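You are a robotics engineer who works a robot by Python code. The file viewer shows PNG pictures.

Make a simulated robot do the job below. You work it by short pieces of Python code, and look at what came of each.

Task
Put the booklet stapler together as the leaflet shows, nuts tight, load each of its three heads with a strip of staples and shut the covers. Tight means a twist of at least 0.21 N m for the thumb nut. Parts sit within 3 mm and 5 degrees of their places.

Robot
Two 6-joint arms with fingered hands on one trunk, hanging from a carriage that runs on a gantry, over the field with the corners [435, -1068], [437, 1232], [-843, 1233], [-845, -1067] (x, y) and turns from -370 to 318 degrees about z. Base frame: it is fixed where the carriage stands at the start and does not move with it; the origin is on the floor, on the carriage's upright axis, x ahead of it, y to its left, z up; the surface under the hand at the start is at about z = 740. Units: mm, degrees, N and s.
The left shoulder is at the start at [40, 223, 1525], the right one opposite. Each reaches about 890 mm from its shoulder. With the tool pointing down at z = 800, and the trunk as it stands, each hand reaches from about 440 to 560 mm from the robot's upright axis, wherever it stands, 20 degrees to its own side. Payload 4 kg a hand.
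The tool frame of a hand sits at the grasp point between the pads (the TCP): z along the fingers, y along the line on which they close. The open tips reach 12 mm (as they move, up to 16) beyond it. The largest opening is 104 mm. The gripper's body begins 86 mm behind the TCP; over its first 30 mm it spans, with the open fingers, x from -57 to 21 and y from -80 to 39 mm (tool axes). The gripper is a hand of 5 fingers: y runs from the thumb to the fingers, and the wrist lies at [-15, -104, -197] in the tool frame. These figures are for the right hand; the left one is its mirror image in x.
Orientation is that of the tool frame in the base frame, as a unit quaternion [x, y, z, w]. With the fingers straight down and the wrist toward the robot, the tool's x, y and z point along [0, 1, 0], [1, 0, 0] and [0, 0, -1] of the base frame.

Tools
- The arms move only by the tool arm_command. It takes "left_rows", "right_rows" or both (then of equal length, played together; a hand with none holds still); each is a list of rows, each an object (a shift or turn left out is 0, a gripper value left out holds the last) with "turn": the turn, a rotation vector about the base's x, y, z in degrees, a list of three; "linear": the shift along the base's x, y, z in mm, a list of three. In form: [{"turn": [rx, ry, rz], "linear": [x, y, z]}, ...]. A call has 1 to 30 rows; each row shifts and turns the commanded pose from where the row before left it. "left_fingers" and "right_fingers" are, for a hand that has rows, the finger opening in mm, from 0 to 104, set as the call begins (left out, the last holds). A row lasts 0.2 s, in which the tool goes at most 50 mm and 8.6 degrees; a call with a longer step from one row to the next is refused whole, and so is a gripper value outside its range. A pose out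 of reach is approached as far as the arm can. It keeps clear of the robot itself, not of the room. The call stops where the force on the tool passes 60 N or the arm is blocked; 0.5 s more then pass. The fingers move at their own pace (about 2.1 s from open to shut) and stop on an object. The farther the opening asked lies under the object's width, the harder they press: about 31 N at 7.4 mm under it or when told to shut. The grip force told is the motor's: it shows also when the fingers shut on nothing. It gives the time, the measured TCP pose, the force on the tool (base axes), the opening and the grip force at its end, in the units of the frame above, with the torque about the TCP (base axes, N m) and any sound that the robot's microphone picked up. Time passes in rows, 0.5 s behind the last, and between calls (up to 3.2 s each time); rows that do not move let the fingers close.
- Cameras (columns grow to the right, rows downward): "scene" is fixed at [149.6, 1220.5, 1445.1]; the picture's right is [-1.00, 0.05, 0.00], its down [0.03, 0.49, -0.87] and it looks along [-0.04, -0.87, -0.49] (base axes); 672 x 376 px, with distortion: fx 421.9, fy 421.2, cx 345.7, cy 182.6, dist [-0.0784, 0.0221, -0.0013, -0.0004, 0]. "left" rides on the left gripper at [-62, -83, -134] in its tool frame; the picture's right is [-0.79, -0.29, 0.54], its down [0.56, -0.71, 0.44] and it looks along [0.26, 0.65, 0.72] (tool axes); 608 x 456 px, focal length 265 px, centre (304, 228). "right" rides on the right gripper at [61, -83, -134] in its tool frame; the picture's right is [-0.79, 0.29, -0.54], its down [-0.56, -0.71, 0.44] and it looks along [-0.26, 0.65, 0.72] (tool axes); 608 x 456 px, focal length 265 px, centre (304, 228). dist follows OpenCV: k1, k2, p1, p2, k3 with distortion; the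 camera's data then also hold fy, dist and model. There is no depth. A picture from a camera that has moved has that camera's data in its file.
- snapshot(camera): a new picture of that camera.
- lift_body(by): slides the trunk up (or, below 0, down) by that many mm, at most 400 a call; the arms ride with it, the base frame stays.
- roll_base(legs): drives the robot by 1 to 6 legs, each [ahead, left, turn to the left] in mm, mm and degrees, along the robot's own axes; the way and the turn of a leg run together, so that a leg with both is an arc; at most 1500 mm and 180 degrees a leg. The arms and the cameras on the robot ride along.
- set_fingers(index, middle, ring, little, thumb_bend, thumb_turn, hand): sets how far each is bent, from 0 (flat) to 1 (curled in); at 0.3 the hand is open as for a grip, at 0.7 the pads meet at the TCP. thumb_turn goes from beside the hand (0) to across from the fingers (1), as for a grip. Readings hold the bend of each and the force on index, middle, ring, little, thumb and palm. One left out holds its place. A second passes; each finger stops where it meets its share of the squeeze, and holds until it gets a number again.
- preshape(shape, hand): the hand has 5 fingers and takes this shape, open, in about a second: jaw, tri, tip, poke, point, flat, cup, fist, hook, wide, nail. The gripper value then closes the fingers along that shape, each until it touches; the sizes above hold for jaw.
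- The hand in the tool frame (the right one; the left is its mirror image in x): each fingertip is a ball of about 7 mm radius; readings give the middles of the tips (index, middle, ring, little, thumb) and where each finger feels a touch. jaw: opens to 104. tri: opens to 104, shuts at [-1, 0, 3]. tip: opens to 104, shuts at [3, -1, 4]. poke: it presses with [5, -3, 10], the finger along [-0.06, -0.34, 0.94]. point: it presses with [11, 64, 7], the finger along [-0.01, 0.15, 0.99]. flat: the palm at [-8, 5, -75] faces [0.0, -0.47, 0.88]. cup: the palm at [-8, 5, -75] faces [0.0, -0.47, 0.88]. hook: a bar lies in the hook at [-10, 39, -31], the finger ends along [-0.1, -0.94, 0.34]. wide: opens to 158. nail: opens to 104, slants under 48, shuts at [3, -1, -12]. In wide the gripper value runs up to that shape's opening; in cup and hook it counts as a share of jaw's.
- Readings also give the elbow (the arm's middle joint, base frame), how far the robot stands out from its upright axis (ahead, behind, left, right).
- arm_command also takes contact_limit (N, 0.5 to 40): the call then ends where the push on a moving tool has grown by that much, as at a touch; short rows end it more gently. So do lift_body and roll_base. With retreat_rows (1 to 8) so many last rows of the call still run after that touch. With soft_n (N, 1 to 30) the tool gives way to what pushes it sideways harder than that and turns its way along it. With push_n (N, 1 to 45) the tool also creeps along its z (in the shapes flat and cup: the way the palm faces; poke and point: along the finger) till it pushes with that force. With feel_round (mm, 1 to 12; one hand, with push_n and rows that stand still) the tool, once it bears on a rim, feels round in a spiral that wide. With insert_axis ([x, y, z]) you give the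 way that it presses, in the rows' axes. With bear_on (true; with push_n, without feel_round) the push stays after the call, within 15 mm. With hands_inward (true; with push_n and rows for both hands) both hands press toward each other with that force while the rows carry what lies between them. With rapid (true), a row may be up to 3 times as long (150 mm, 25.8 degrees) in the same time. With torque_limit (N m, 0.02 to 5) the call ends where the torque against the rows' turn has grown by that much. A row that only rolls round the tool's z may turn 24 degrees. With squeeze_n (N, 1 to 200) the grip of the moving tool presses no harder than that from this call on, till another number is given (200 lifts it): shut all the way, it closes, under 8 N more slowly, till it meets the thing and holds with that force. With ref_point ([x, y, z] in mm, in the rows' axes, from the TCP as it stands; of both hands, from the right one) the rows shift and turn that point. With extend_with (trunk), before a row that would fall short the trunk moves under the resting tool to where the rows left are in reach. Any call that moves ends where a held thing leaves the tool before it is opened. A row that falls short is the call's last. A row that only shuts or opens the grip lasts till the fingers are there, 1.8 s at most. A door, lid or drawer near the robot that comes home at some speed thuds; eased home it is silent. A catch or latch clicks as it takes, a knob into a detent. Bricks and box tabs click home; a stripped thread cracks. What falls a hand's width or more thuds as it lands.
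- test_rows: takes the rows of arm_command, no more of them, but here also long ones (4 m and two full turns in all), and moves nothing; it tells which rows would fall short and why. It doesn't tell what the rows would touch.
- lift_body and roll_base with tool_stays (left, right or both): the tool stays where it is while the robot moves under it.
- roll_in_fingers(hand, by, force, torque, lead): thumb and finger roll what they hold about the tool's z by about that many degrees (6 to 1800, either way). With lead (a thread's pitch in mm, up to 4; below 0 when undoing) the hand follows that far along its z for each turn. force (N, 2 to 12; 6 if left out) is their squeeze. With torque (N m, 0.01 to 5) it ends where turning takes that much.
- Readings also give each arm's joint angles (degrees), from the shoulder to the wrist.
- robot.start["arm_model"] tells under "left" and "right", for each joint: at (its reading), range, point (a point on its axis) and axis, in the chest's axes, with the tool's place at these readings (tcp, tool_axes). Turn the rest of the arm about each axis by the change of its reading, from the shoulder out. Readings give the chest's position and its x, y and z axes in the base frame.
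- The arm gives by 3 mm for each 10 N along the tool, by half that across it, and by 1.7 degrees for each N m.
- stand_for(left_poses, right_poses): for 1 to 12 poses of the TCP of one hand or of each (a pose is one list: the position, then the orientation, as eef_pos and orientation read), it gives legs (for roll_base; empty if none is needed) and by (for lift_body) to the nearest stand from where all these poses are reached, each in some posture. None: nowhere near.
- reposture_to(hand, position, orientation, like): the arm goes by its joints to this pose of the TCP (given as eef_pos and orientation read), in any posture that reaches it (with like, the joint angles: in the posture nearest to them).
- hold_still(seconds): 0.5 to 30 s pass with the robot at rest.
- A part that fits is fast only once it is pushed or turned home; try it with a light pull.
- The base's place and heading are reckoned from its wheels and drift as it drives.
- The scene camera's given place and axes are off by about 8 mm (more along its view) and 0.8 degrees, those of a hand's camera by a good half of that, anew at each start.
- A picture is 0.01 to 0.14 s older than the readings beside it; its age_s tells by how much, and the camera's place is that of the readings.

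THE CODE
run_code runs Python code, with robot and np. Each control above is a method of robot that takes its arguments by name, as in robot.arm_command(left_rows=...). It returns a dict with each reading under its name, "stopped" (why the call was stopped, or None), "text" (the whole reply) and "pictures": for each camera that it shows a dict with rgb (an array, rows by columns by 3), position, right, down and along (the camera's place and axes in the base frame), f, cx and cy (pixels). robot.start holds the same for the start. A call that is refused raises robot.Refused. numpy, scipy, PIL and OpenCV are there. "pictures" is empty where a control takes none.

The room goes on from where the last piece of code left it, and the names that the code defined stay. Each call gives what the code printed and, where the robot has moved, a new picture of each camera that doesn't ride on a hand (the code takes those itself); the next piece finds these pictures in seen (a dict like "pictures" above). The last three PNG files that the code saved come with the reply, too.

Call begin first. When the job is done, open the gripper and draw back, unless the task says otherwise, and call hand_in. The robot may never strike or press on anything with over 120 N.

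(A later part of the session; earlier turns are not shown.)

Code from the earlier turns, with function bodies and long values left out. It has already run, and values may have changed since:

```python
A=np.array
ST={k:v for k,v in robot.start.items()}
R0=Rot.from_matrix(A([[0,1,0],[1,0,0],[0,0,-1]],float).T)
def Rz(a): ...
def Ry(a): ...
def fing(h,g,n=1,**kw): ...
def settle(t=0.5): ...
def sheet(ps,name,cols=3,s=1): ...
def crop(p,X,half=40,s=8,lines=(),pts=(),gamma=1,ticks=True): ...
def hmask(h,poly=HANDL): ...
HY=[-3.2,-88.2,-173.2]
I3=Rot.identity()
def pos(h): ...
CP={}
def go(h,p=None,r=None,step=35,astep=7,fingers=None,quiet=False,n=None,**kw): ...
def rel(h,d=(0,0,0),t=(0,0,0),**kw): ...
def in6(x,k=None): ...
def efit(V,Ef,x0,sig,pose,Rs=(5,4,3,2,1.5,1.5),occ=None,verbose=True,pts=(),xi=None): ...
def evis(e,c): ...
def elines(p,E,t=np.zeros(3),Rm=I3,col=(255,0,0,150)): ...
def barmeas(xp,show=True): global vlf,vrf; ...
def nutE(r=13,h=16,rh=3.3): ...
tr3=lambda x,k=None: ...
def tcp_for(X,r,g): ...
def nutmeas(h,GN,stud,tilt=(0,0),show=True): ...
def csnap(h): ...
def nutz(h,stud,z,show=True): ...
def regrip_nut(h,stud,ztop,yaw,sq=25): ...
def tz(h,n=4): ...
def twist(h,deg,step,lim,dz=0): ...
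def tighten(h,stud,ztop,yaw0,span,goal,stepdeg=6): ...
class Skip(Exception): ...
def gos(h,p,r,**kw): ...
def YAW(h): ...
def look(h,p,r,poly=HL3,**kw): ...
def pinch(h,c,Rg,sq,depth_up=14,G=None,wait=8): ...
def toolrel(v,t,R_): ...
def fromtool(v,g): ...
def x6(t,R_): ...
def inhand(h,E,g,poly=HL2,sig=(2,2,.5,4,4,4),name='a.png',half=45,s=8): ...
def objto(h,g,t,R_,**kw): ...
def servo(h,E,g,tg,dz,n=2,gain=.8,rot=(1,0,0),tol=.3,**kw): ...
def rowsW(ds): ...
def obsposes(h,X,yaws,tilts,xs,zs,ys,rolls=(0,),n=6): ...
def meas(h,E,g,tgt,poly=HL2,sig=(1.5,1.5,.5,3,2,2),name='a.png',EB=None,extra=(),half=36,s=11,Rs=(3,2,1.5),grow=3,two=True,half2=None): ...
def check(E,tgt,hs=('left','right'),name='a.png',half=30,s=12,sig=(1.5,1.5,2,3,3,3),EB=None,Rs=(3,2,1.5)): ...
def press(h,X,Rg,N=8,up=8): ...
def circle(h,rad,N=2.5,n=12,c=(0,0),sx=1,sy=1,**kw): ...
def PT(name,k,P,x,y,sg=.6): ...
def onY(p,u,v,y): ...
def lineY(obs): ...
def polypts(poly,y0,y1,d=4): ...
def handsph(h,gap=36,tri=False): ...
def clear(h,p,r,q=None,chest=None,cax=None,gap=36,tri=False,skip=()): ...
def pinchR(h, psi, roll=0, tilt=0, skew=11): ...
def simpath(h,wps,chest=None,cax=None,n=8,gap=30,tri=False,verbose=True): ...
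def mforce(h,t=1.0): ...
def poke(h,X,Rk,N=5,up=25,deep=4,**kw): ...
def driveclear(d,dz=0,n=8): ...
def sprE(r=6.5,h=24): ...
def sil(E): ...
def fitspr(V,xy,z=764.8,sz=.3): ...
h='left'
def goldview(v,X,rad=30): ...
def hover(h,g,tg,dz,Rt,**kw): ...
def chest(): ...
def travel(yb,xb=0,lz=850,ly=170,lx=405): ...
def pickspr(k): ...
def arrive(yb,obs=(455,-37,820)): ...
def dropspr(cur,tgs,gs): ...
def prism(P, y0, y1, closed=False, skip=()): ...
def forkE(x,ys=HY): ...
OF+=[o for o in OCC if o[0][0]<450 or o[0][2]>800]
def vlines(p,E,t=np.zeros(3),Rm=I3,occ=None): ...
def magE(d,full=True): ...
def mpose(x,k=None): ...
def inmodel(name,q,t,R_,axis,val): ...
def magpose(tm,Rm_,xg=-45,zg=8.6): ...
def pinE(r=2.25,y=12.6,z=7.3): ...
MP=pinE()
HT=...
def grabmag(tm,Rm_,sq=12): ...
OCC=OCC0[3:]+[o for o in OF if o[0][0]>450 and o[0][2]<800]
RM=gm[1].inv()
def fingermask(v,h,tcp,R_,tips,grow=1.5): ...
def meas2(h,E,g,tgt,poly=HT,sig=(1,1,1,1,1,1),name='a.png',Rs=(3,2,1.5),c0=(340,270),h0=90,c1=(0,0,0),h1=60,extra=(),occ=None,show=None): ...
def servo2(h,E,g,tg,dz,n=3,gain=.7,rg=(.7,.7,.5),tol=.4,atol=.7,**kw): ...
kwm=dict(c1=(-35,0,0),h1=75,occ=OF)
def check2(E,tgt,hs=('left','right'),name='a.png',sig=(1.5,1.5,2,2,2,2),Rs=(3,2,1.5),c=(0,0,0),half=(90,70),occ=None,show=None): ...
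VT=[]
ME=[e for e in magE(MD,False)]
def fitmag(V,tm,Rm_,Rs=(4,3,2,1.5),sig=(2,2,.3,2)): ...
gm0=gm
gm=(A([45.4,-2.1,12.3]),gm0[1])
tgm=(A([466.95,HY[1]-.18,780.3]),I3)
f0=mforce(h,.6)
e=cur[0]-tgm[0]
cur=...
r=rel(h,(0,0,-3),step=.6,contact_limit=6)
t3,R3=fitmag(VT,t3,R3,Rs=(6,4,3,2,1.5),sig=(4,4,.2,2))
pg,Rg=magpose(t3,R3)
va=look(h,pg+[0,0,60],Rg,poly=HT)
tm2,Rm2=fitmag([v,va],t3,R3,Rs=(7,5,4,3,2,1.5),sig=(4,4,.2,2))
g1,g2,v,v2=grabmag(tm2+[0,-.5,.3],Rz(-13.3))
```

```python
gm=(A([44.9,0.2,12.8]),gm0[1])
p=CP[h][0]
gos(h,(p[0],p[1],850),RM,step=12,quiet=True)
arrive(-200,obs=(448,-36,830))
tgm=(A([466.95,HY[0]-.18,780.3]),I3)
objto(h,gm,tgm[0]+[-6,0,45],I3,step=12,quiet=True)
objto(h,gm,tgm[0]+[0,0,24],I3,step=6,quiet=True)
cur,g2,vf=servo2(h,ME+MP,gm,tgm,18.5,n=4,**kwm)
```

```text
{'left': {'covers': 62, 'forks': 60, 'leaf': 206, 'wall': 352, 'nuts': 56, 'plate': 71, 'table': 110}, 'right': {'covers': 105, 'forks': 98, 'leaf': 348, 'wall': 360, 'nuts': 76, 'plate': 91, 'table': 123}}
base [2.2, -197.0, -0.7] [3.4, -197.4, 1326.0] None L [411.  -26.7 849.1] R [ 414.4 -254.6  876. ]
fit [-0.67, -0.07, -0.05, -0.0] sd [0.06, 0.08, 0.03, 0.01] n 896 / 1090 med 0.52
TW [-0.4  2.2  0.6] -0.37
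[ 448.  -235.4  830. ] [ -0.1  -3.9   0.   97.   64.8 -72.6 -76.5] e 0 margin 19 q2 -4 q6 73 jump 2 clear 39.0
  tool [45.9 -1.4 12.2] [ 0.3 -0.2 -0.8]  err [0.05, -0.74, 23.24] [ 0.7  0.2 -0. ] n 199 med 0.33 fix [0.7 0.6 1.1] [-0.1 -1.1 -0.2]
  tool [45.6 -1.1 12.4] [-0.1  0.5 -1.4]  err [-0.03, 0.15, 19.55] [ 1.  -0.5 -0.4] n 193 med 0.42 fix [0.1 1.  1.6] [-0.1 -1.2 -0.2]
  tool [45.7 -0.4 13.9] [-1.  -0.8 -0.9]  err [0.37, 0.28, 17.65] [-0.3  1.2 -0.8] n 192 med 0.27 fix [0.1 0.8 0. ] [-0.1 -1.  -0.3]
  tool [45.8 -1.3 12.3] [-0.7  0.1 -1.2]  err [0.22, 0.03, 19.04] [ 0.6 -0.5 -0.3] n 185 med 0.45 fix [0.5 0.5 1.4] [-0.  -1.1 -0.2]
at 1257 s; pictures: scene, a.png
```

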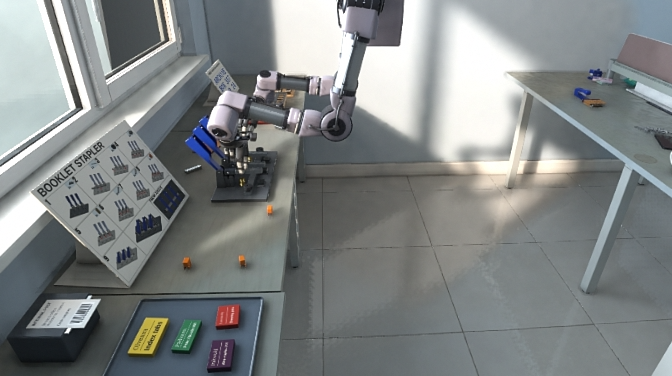

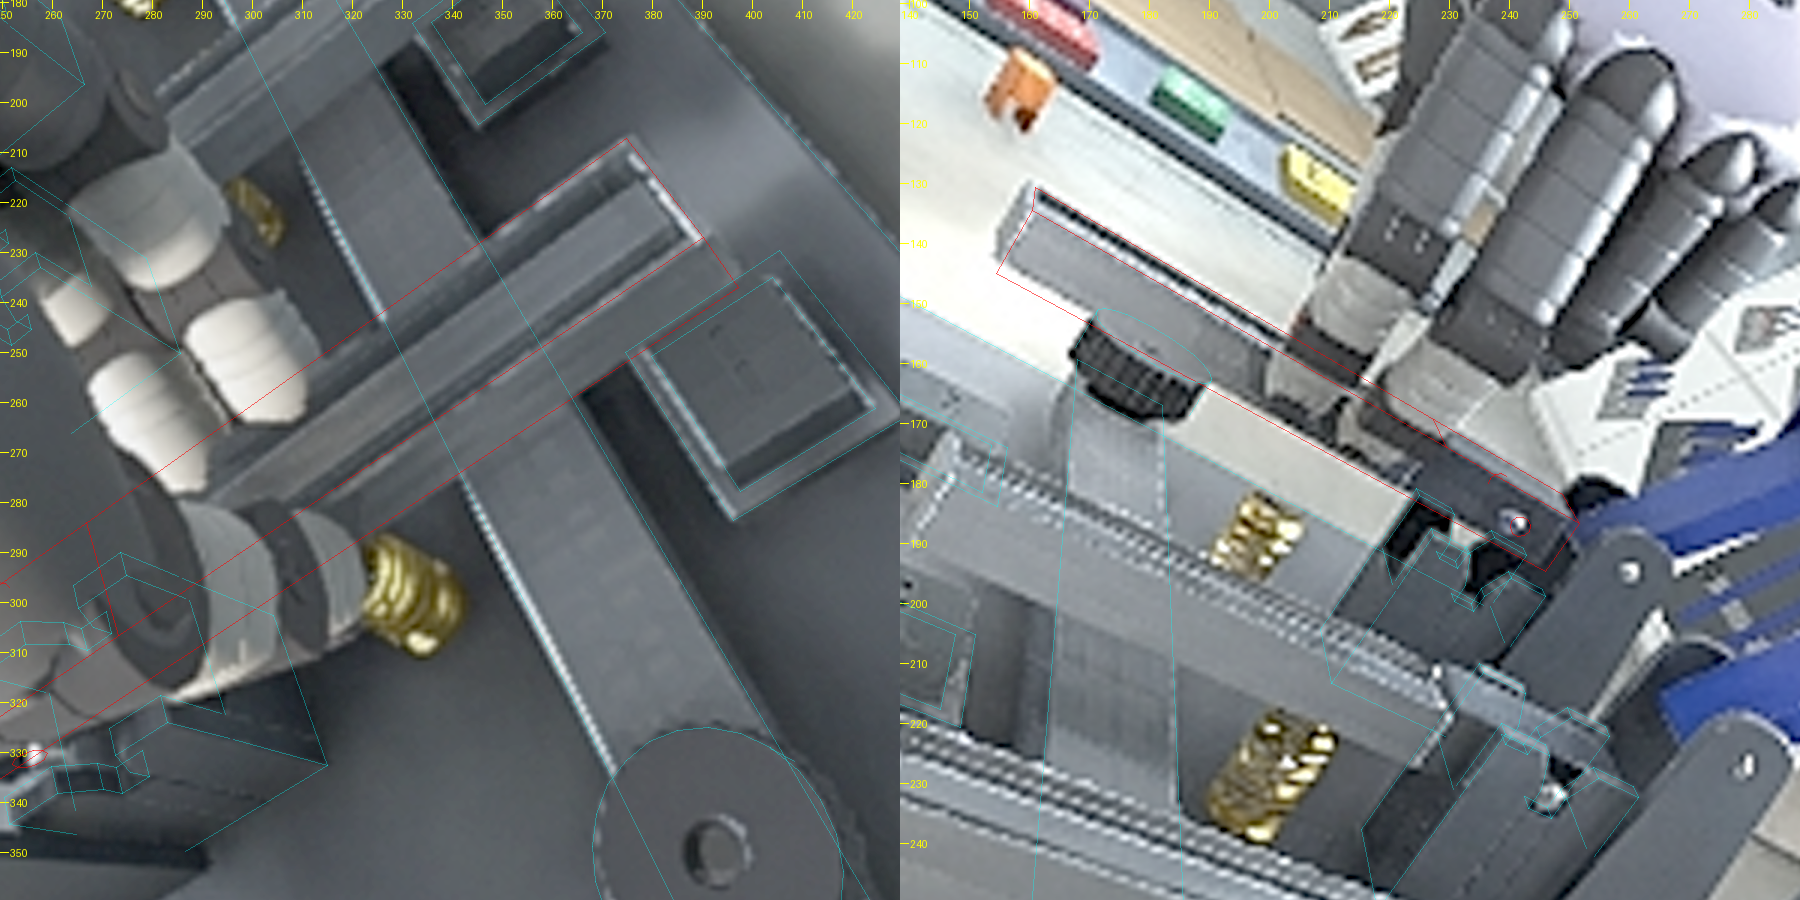

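```python
f0=mforce(h,.6)
r=rel(h,(0.3,0,-8.5),step=1,contact_limit=3)
print(mforce(h,.6)-f0)
cur,g2,vf=meas2(h,ME+MP,gm,tgm,**kwm)
e=cur[0]-tgm[0]
if not r['stopped']:
    r=rel(h,(-e[0]*.6,-e[1]*.4,-e[2]-2),step=1,contact_limit=3)
    print(mforce(h,.6)-f0, ST['left_ft_torque'])
    cur,g2,vf=meas2(h,ME+MP,gm,tgm,**kwm)
```

```text
l p=[420.5  -3.3 804.9] ZYX=[-91.5   0.7   0.7] F=[-0.6 -0.5  1.7] T=[-0.02, -0.04, 0.02] gap=11.8 gf=12.5 ff=[5.1, 6.7, 0.0, 0.0, 11.7, 0.0]
[-1.1 -0.3  2.5]
  tool [45.4 -0.2 12.7] [-0.2  1.5 -0.9]  err [-0.48, -0.58, 12.87] [ 0.2 -2.1  0.5] n 136 med 0.45 fix [ 0.3  0.3 -0.2] [-0.1 -1.1 -0.3]
l p=[421.3  -3.6 801.2] ZYX=[-91.5   0.7   0.7] F=[-2.  -0.3  1.5] T=[-0.04, -0.02, -0.03] gap=11.7 gf=11.7 ff=[4.9, 6.2, 0.1, 0.0, 11.1, 0.1] STOP:stopped in row 7 (left hand): the force on the tool changed by as much as was asked; the commanded pose now lies on the row's line, as far along as th
[-1.6 -0.7  2.5] [-0.02, 0.0, -0.01]
  tool [45.4  0.2 14.1] [ 0.  -1.3  0.3]  err [-0.47, -1.1, 6.85] [-0.9  0.8  0.7] n 112 med 0.56 fix [ 1.   0.3 -0.1] [-0.1 -1.1 -0.3]
at 1264 s; pictures: scene, a.png
```

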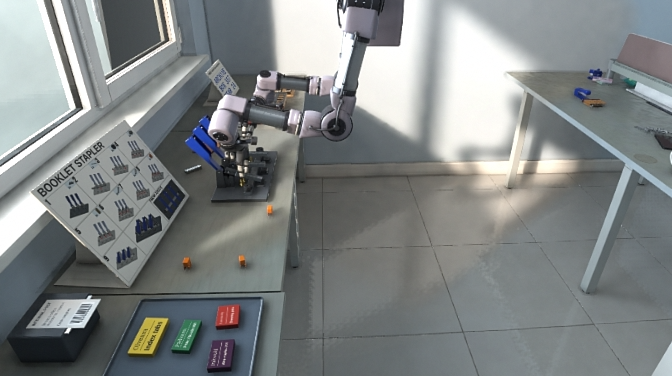

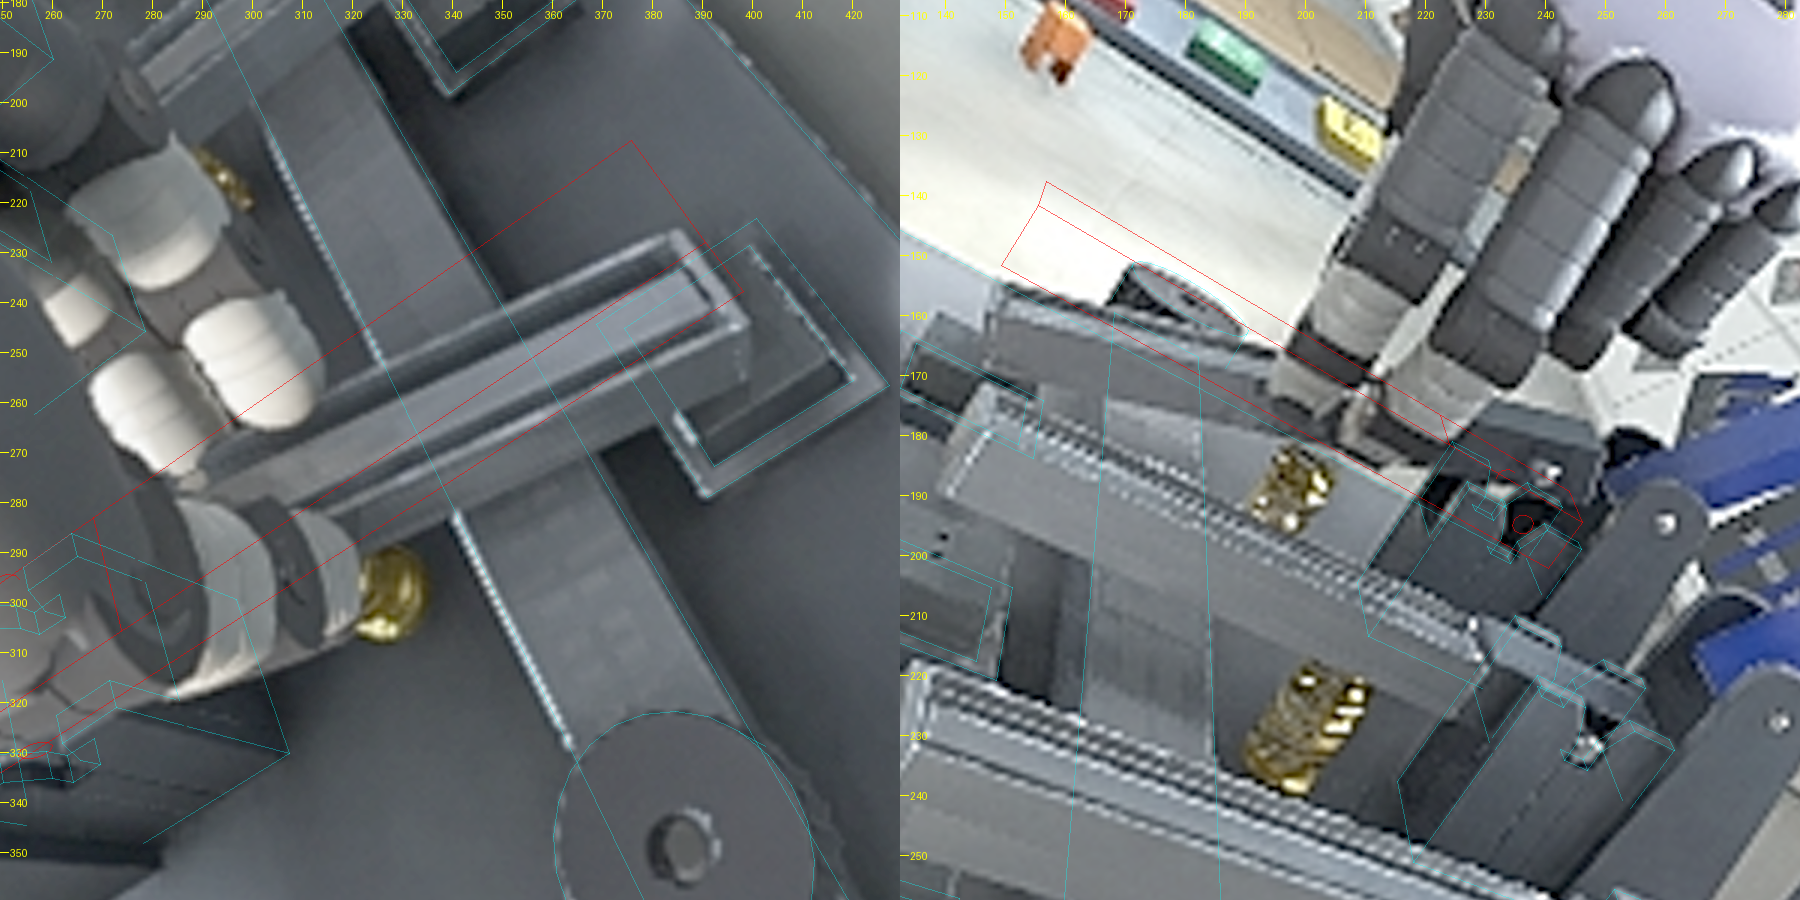

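```python
print(ST['left_touch'],ST['left_fingertips'])
rel(h,(0,0,22),step=3)
Rp_=Ry(-15)
c=A([-45,0,8.6])
t0,R0_=gm
gm2=(t0+R0_.apply(c-Rp_.apply(c)),R0_*Rp_)
cur,g2,vf=meas2(h,ME+MP,gm2,tgm,sig=(2,2,3,1,4,2),Rs=(6,5,4,3,2,1.5),c1=(-35,0,0),h1=75,occ=OF)
print(ST['left_touch'])
```

```text
[[-6.7, 8.8, 5.0], [9.7, 8.2, 4.5], None, None, [0.2, -8.5, 3.4]] [[-7.0, 12.4, 3.0], [9.8, 13.3, 4.4], [27.1, -5.5, -66.1], [43.2, -6.8, -69.9], [0.1, -13.8, 3.6]]
l p=[421.1  -4.2 823. ] ZYX=[-91.5   0.8   0.6] F=[-1.1  0.4 -0.5] T=[-0.02, 0.0, 0.01] gap=12.9 gf=12.0 ff=[5.3, 8.0, 0.1, 0.0, 10.4, 0.0]
  tool [45.8 -2.6 -3. ] [ 5.8  5.7 -4.1]  err [0.24, 0.19, 43.56] [  1.3 -21.3   6.3] n 191 med 0.29 fix [0.9 1.1 1. ] [-0.1 -1.1 -0.2]
[[-6.9, 10.2, 8.9], [9.5, 10.5, 4.2], None, None, [0.1, -6.8, 3.0]]
at 1267 s; pictures: scene, a.png
```

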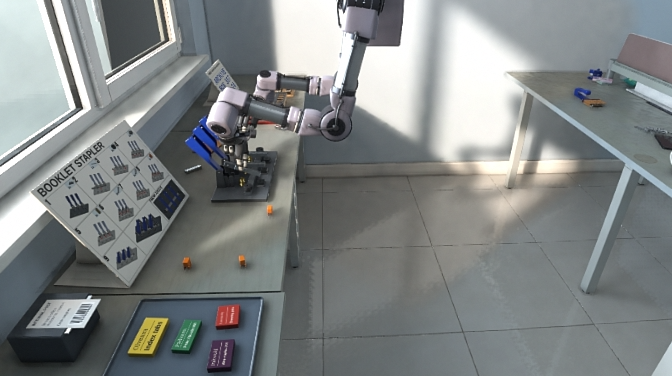

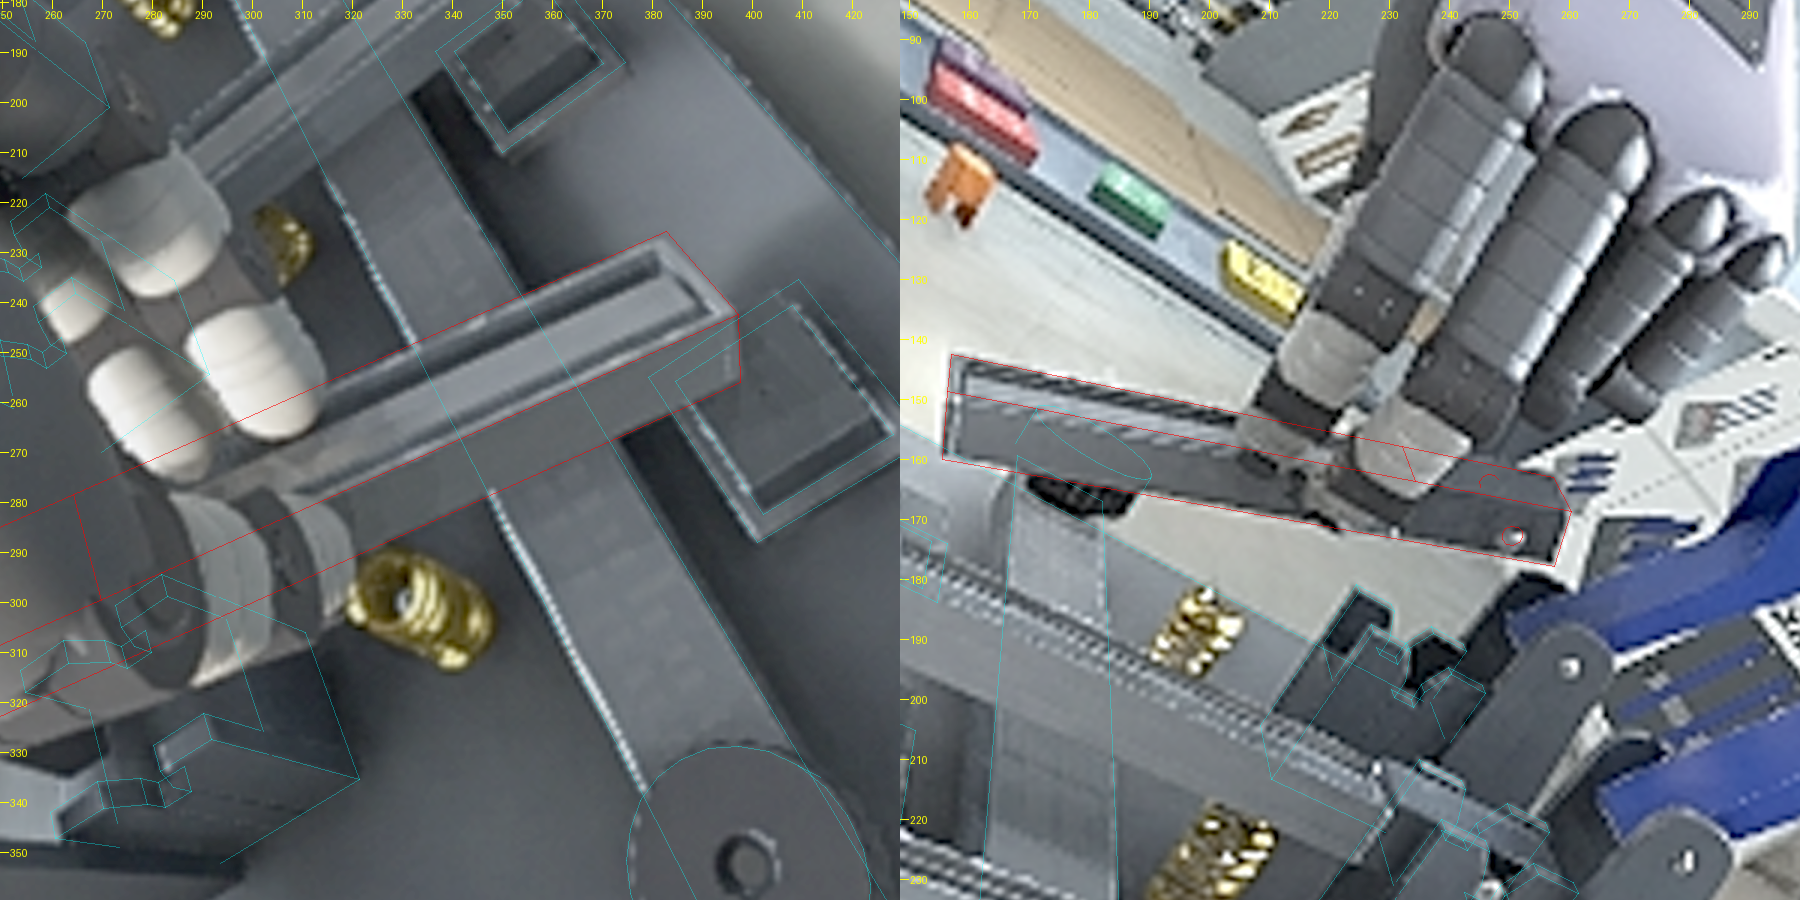

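```python
gm2=g2
cur,g2,vf=meas2(h,ME+MP,gm2,tgm,sig=(2,2,3,1,4,2),Rs=(4,3,2,1.5),c1=(-35,0,0),h1=75,occ=OF,name=None)
gm2=g2
for yaw,X in [(0,(480,140)),(20,(475,160)),(30,(470,170))]:
    Rt=Rz(yaw)*gm2[1].inv();pt=A([*X,740.7])-Rt.apply(gm2[0])
    print(yaw,pt,(Rt*R0.inv()).as_euler('ZYX',degrees=True))
    w=simpath(h,[(A([415,0,840.]),CP[h][1]),(A([pt[0],pt[1],840.]),CP[h][1]),(pt+[0,0,40],Rt),(pt,Rt)],gap=13,tri=True)
```

```text
tool [45.8 -3.5 -3.1] [ 1.1  0.  -0.7]  err [0.26, 1.06, 43.65] [  1.7 -21.4   7.5] n 189 med 0.26 fix [0.9 1.2 1. ] [-0.1 -1.1 -0.2]
0 [436.  140.8 754.1] [-93.1  -8.2 -20.4]
[415.   0. 840.] [   6.6    6.3    0.   105.    44.7 -106.   -76.6] e 0 margin 9 q2 5 q6 104 jump 1 clear 25.0
[436.  140.8 840. ] [ 10.7  28.4   0.   92.1  65.4 -99.4 -82.7] e 0 margin 10 q2 10 q6 99 jump 3 clear 38.0
[436.  140.8 794.1] [  34.2   20.     0.    44.3   56.  -110.8  -97.1] e 0 margin 4 q2 20 q6 102 jump 10 clear 47.0
[436.  140.8 754.1] [  43.7   17.9    0.    19.6   48.4  -99.6 -110.2] e 6 margin 5 q2 18 q6 100 jump 10 clear 13.0
20 [433.4 145.7 754.1] [-73.1  -8.2 -20.4]
[415.   0. 840.] [   6.6    6.3    0.   105.    44.7 -106.   -76.6] e 0 margin 9 q2 5 q6 104 jump 1 clear 25.0
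[433.4 145.7 840. ] [ 10.2  29.3   0.   92.2  66.3 -99.  -82.8] e 0 margin 10 q2 10 q6 99 jump 3 clear 38.0
[433.4 145.7 794.1] [ 21.6  26.7   0.   61.7  72.2 -99.6 -76.7] e 0 margin 15 q2 27 q6 99 jump 5 clear 53.0
[433.4 145.7 754.1] [ 27.   23.9   0.   46.4  67.1 -96.2 -86.6] e 0 margin 16 q2 24 q6 96 jump 2 clear 13.0
30 [431.5 148.7 754.1] [-63.1  -8.2 -20.4]
[415.   0. 840.] [   6.6    6.3    0.   105.    44.7 -106.   -76.6] e 0 margin 9 q2 5 q6 104 jump 1 clear 25.0
[431.5 148.7 840. ] [  9.9  29.8   0.   92.3  66.8 -98.8 -82.9] e 0 margin 10 q2 10 q6 99 jump 4 clear 39.0
[431.5 148.7 794.1] [ 15.2  30.    0.   69.2  77.8 -91.3 -67.9] e 0 margin 17 q2 30 q6 91 jump 3 clear 53.0
[431.5 148.7 754.1] [ 19.4  26.8   0.   56.8  74.1 -89.5 -76.4] e 0 margin 24 q2 27 q6 89 jump 2 clear 13.0
at 1267 s; pictures: scene
```

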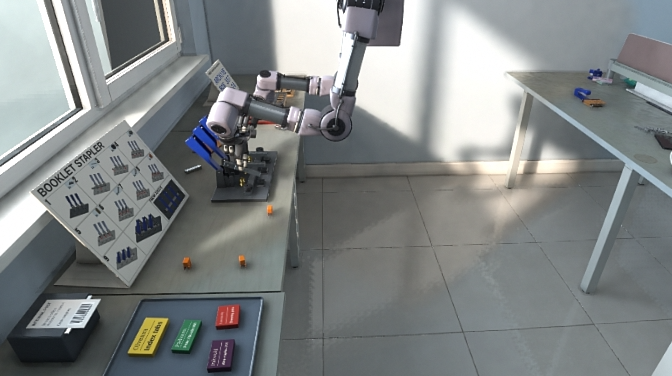

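```python
X=(468,165);Rt=Rz(25)*gm2[1].inv();pt=A([*X,740.7])-Rt.apply(gm2[0])
gos(h,(415,0,838),CP[h][1],step=4,quiet=True)
gos(h,(pt[0],pt[1],838),CP[h][1],step=12,quiet=True)
gos(h,pt+[0,0,35],Rt,step=6,astep=3)
settle();v=csnap(h);v['mask']=hmask(h,HT)
x=efit([v],ME,x6(*fromtool(v,gm2)),(1,1,1,2,3,2),in6,Rs=(4,3,2,1.5))
print(ST['left_touch'])
crop(v,(340,260),90,5,elines(v,ME+MP,*in6(x)),gamma=.6).save('a.png')
```

```text
l p=[427.5 144.5 789.1] ZYX=[-68.1  -8.4 -20.6] F=[-0.2  0.   0.7] T=[0.02, 0.0, 0.0] gap=12.2 gf=12.3 ff=[2.8, 9.5, 0.0, 0.1, 11.0, 0.0]
fit [468.12, 162.79, 775.24, 26.78, -4.49, 3.29] sd [0.6, 0.65, 0.79, 0.67, 0.86, 0.74] n 96 / 113 med 0.04
[[-6.0, 9.8, 9.0], [8.9, 7.7, 3.7], None, None, [0.7, -7.1, 3.0]]
at 1275 s; pictures: scene, a.png
```

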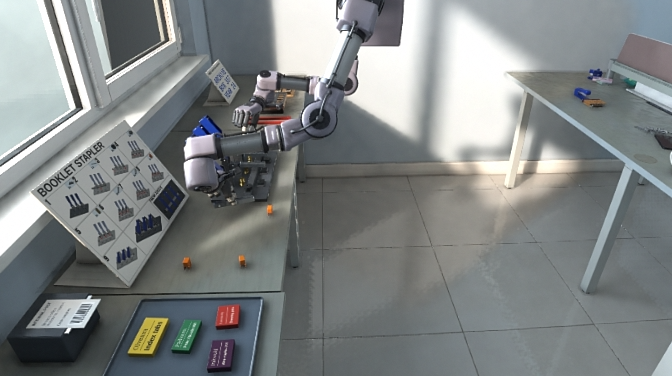

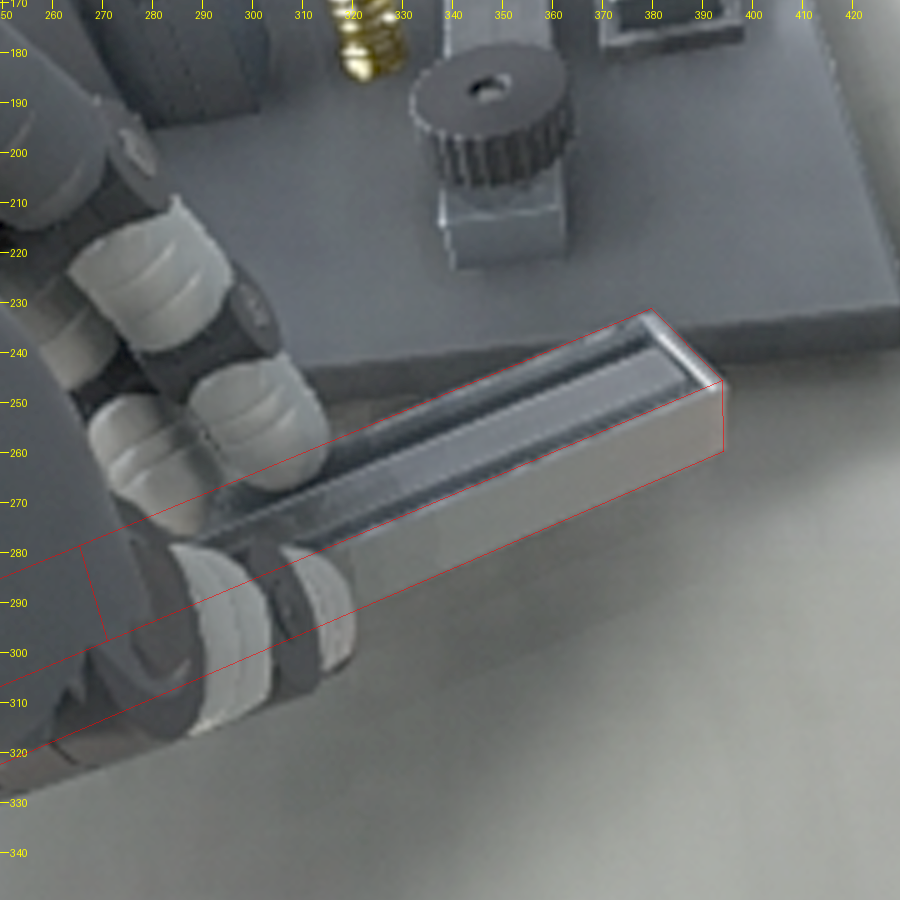

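```python
f0=mforce(h,.5)
go(h,pt+[0,0,12],Rt,step=4,quiet=True,contact_limit=4)
r=go(h,pt-[0,0,2],Rt,step=1,contact_limit=3)
print(mforce(h,.5)-f0,pos(h)-pt)
if pos(h)[2]-pt[2]>2.5:
    r=go(h,pt-[0,0,2],Rt,step=1,contact_limit=3);print(mforce(h,.5)-f0,pos(h)-pt)
if pos(h)[2]-pt[2]<3.5:
    fing(h,32,6,quiet=True)
    rel(h,(0,0,30),step=5)
settle();v=csnap(h);v['mask']=hmask(h,HT)
t4,R4=fitmag([v],A([*X,740.7]),Rz(26),Rs=(7,5,4,3,2,1.5),sig=(4,4,.2,4))
crop(v,(340,280),110,4,elines(v,ME+MP,t4,R4),gamma=.6).save('a.png')
```

```text
l p=[428.7 148.3 755.1] ZYX=[-68.2  -8.3 -20.6] F=[-0.8  0.1  1.1] T=[-0.05, 0.0, 0.02] gap=12.1 gf=12.1 ff=[6.3, 9.0, 0.0, 0.0, 10.4, 0.0] STOP:stopped in row 13 (left hand): the force on the tool changed by as much as was asked; the commanded pose now lies on the row's line, as far along as t
[-0.9 -0.5  1.8] [0.9 1.1 1. ]
l p=[429.  148.2 786.2] ZYX=[-68.3  -8.4 -20.5] F=[-0.3 -1.1  0.6] T=[0.04, 0.02, 0.0] gap=32.9 gf=0.1 ff=[0.1, 0.0, 0.0, 0.0, 0.1, 0.0]
fit [469.59, 168.24, 740.67, 26.43] sd [0.43, 0.67, 0.2, 0.52] n 56 / 62 med 0.24
at 1285 s; pictures: scene, a.png
```

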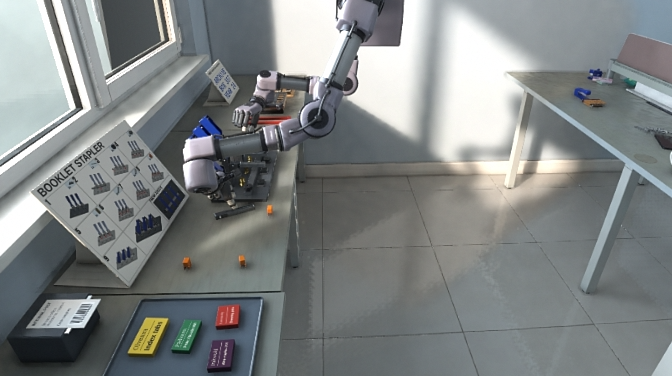

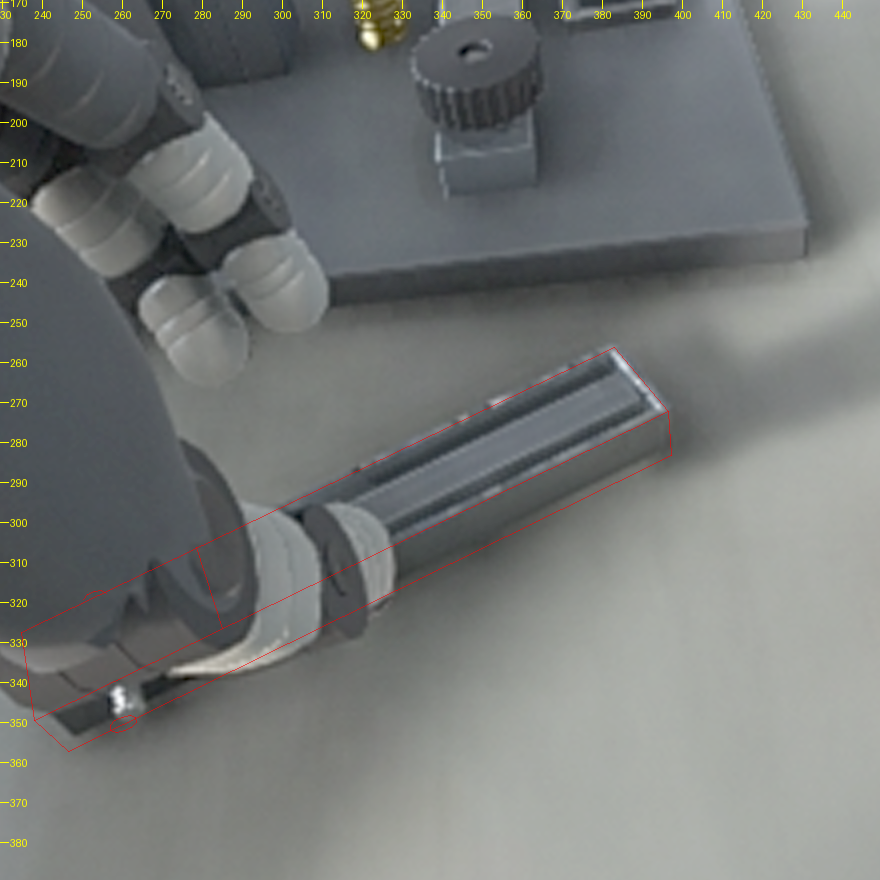

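```python
v0=v
pg,Rg=magpose(t4,Rz(25.5))
va=look(h,pg+[0,0,65],Rg,poly=HT,step=12,astep=4)
vb=look(h,pg+[25,-15,60],Rg,poly=HT,step=12)
v=look(h,pg+[0,0,22],Rg,poly=HT,step=10)
t4,R4=fitmag([v,va,vb],t4,Rz(25.5),Rs=(5,4,3,2,1.5),sig=(3,3,.2,2))
sheet([crop(w,(340,290),100,4,elines(w,ME+MP,t4,R4),gamma=.6) for w in (v,va,vb)],'a.png',3)
```

```text
fit [469.11, 166.81, 740.4, 25.92] sd [0.18, 0.17, 0.18, 0.14] n 290 / 318 med 0.49
at 1291 s; pictures: scene
```

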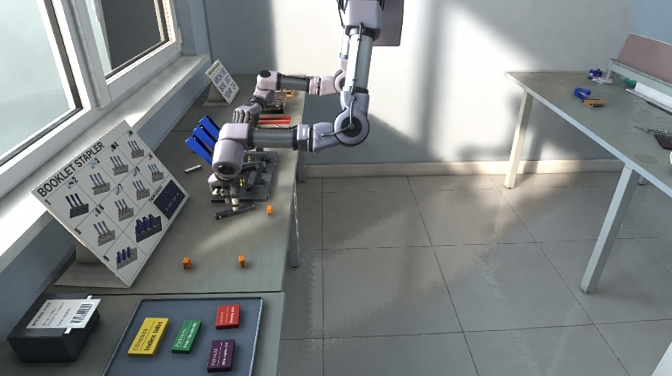

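```python
sheet([crop(w,(345,295),90,5,elines(w,ME+MP,t4,R4),gamma=.6) for w in (va,vb)],'b.png',2)
```

```text
at 1291 s; pictures: b.png
```

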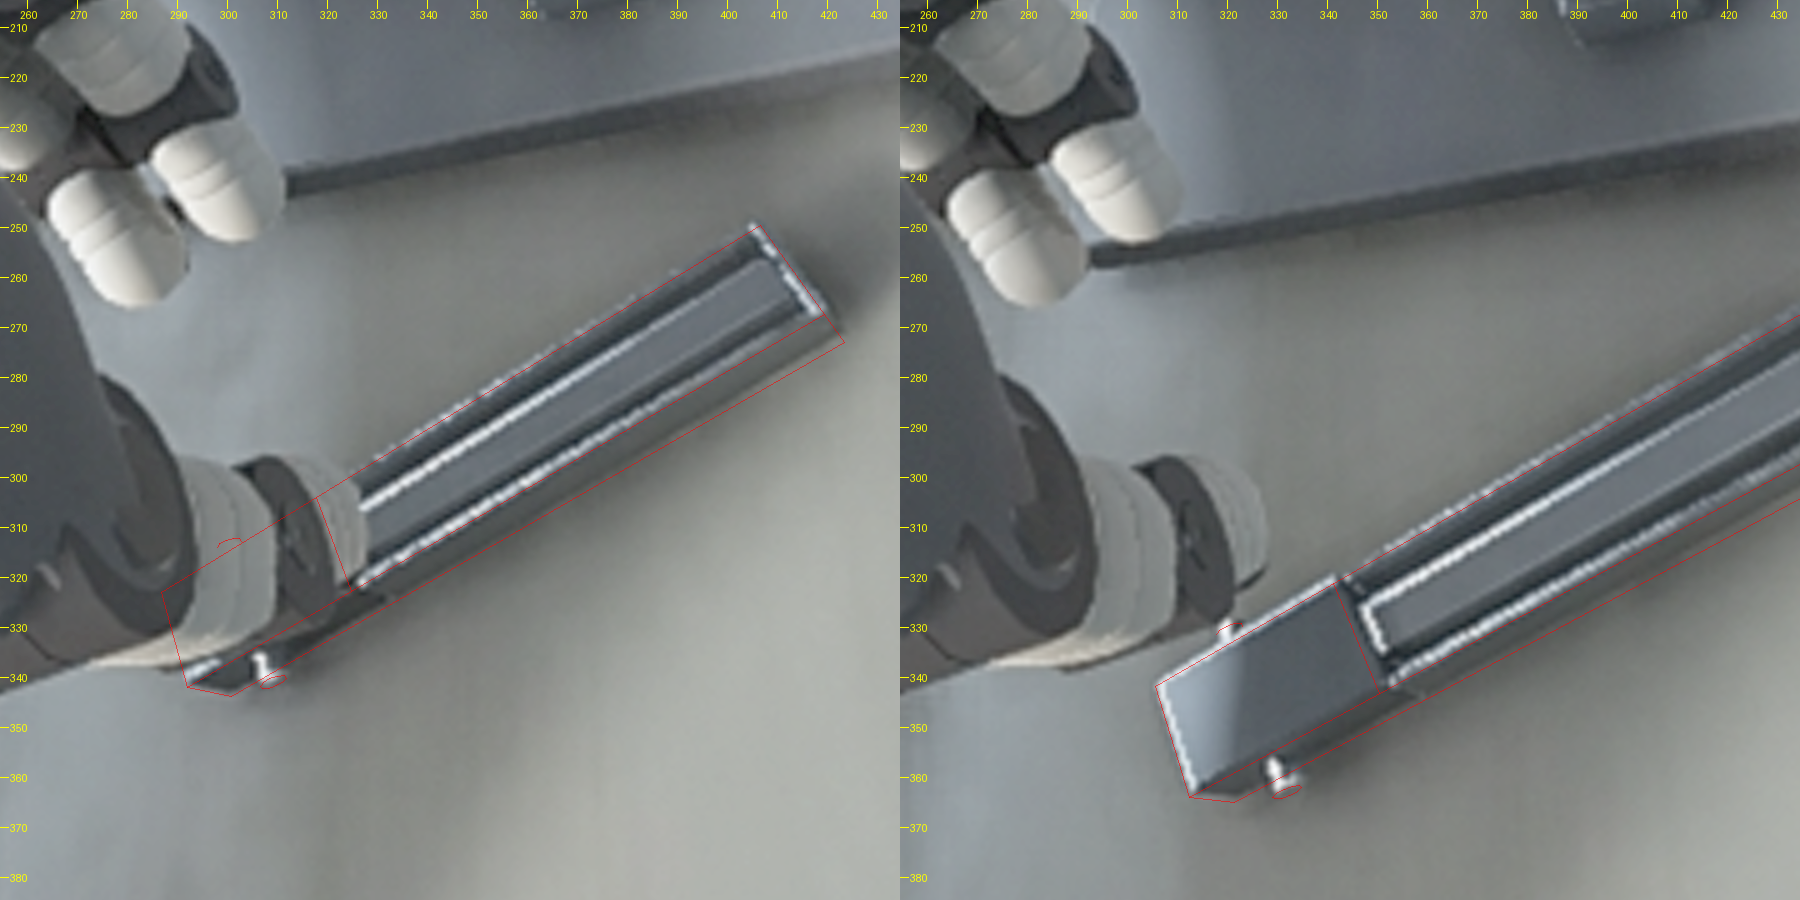

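```python
_mp=magpose
def magpose(tm,Rm_,xg=-42,zg=7.9): return _mp(tm,Rm_,xg,zg)
t4=t4+R4.apply([0,-.6,.3])
g1,g2,v,v2=grabmag(t4,R4,sq=26)
```

```text
l p=[430.9 147.5 751.2] ZYX=[-64.   -0.3   0.3] F=[-0.8 -0.7  1.2] T=[0.0, 0.02, 0.01] gap=10.7 gf=26.1 ff=[11.3, 12.4, 0.0, 0.0, 24.2, 0.0]
[[-7.0, 12.0, 4.6], [9.1, 10.5, 4.5], [27.1, -5.0, -64.6], [43.5, -7.7, -70.9], [1.1, -14.9, 2.0]] [[-8.3, 8.8, 3.7], [10.1, 6.3, 2.8], None, None, [1.2, -10.1, 2.9]]
fit [469.85, 167.78, 740.69, 26.53] sd [0.29, 0.5, 0.2, 0.38] n 62 / 83 med 0.31
weight [ 0.2  0.2 -0.9]
fit [469.0, 168.18, 758.58, 27.91, 0.55, 3.25] sd [0.3, 0.63, 0.98, 0.56, 0.88, 0.66] n 101 / 116 med 0.11
[43.2 -1.3 10.8] [43.2 -2.2 12.8]
at 1300 s; pictures: scene, a.png
```

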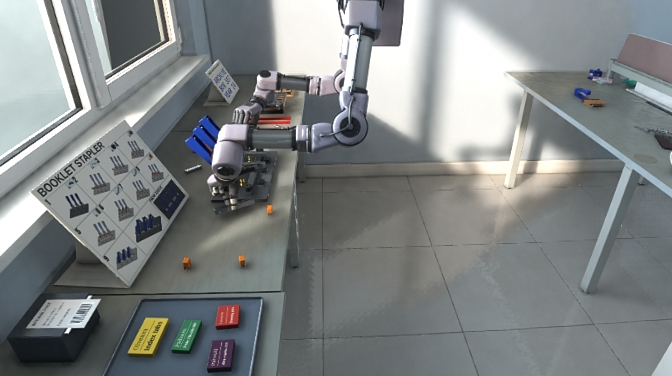

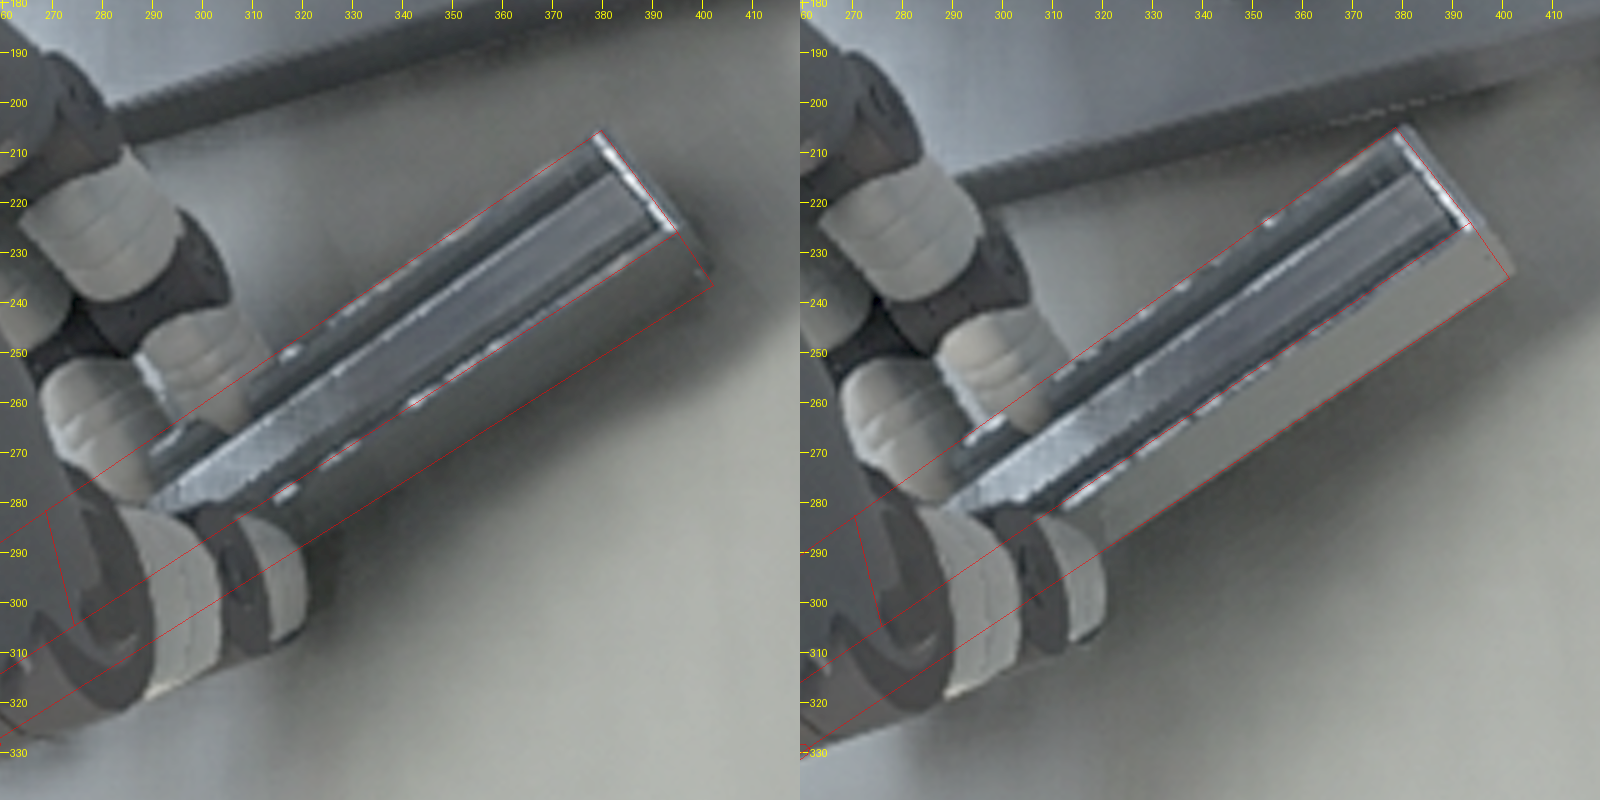

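```python
gm=(A([42.5,-1.3,11.0]),gm0[1])
p=CP[h][0]
gos(h,(p[0]-8,p[1],842),CP[h][1],step=12,quiet=True)
gos(h,(415,90,842),RM,step=12,astep=4,quiet=True)
tgm=(A([466.95,HY[0]-.18+.6,780.3]),I3)
objto(h,gm,tgm[0]+[-6,0,48],I3,step=12,quiet=True)
objto(h,gm,tgm[0]+[0,0,24],I3,step=6,quiet=True)
cur,g2,vf=servo2(h,ME+MP,gm,tgm,17.5,n=5,tol=.3,**kwm)
```

```text
tool [43.2 -1.9 11.7] [ 0.4  0.3 -1.4]  err [0.72, 1.14, 24.58] [ 1.2 -0.6  0.5] n 191 med 0.27 fix [ 0.3  0.4 -0.5] [-0.  -1.1 -0.3]
  tool [42.  -2.6  9.6] [-0.6  0.7 -1.2]  err [-1.29, -0.2, 18.21] [ 0.2 -0.4 -0.9] n 195 med 0.35 fix [0.1 0.5 1.3] [-0.1 -1.  -0.3]
  tool [42.1 -1.7 11.2] [-0.6  0.7 -1.4]  err [0.02, -0.22, 17.82] [ 0.  -0.4 -0.6] n 197 med 0.34 fix [ 0.3  0.8 -0.8] [-0.1 -1.  -0.2]
at 1310 s; pictures: scene, a.png
```

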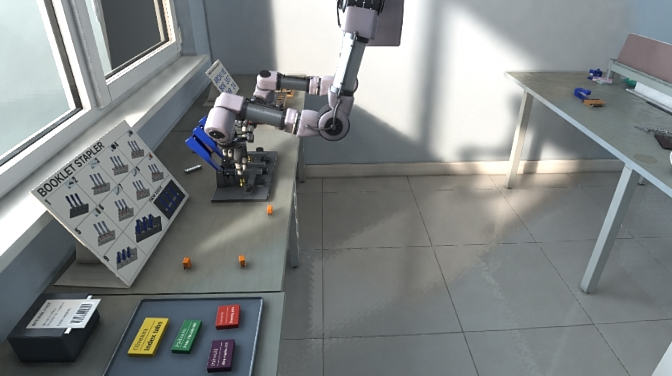

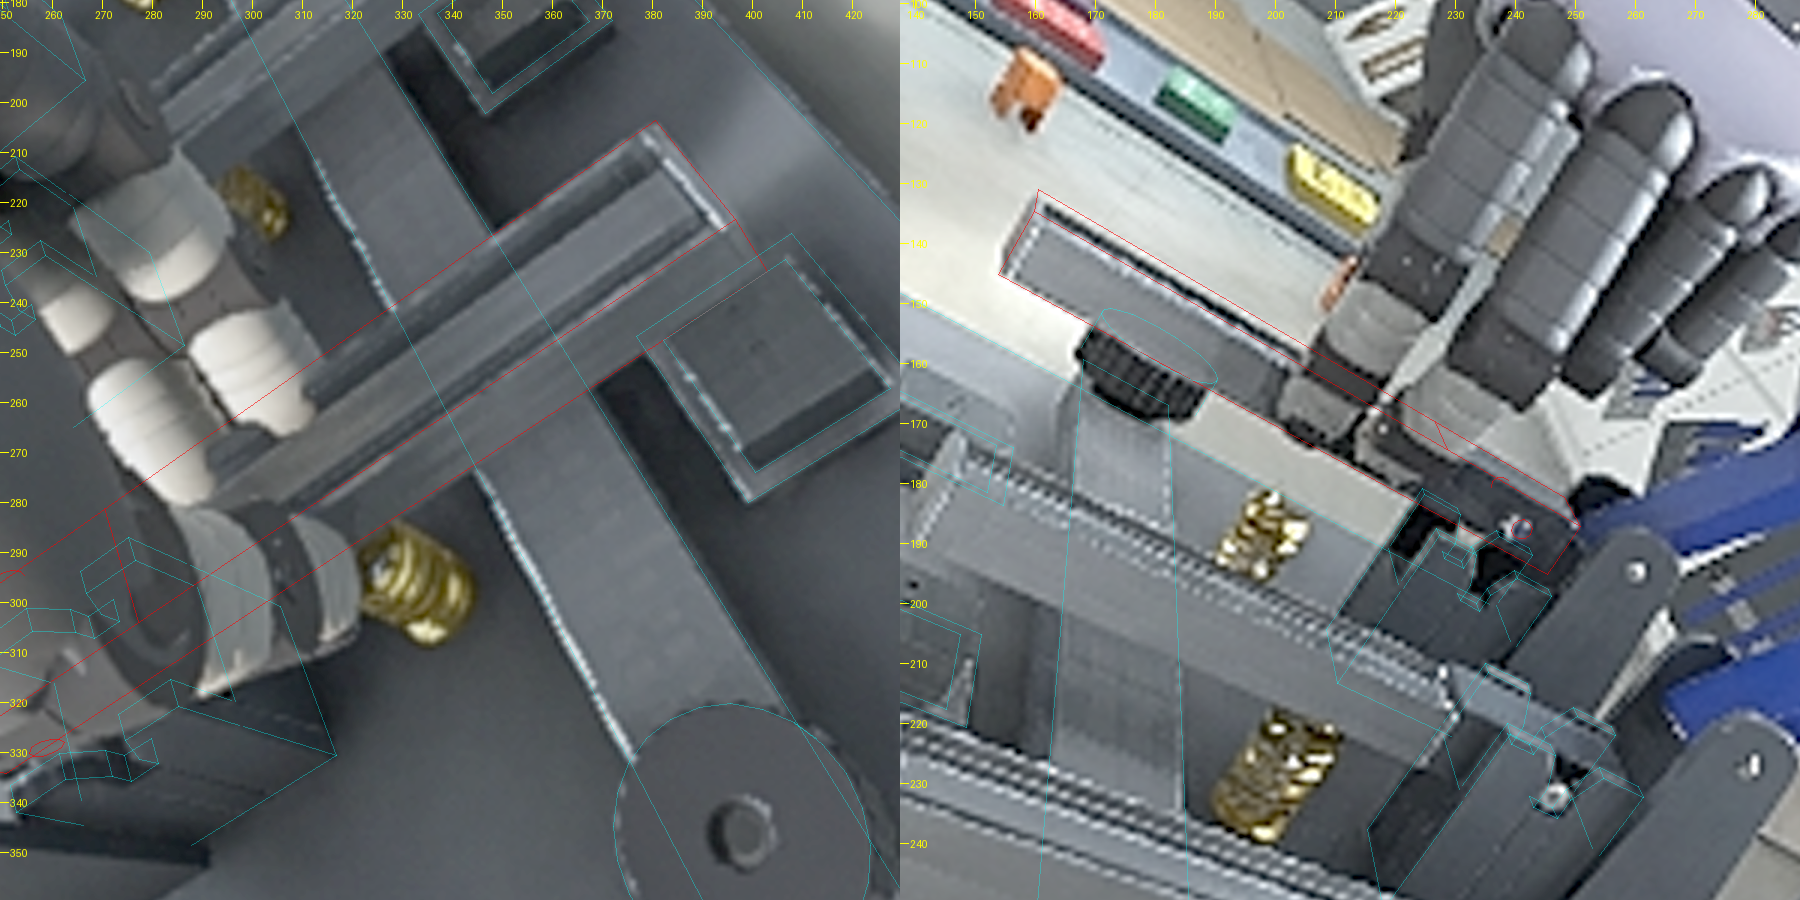

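```python
f0=mforce(h,1);print(f0)
r=rel(h,(0.3,0.25,-5),step=.6,contact_limit=2)
print(mforce(h,1)-f0,ST['left_ft_torque'])
cur,g2,vf=meas2(h,ME+MP,gm,tgm,**kwm)
```

```text
[ 0.   0.1 -0.5]
l p=[425.3  -5.5 803.9] ZYX=[-91.9   0.1  -0. ] F=[ 0.6 -0.9  1.2] T=[0.03, -0.08, -0.03] gap=10.5 gf=25.8 ff=[10.6, 15.5, 0.0, 0.0, 25.3, 0.0]
[-0.2 -0.8  1.2] [-0.01, -0.04, -0.02]
  tool [42.5 -2.  11.3] [ 1.2  1.2 -0.5]  err [0.48, -1.62, 10.69] [-1.  -0.9  1. ] n 182 med 0.42 fix [1.5 0.9 1.5] [-0.1 -1.2 -0.2]
at 1314 s; pictures: scene, a.png
```

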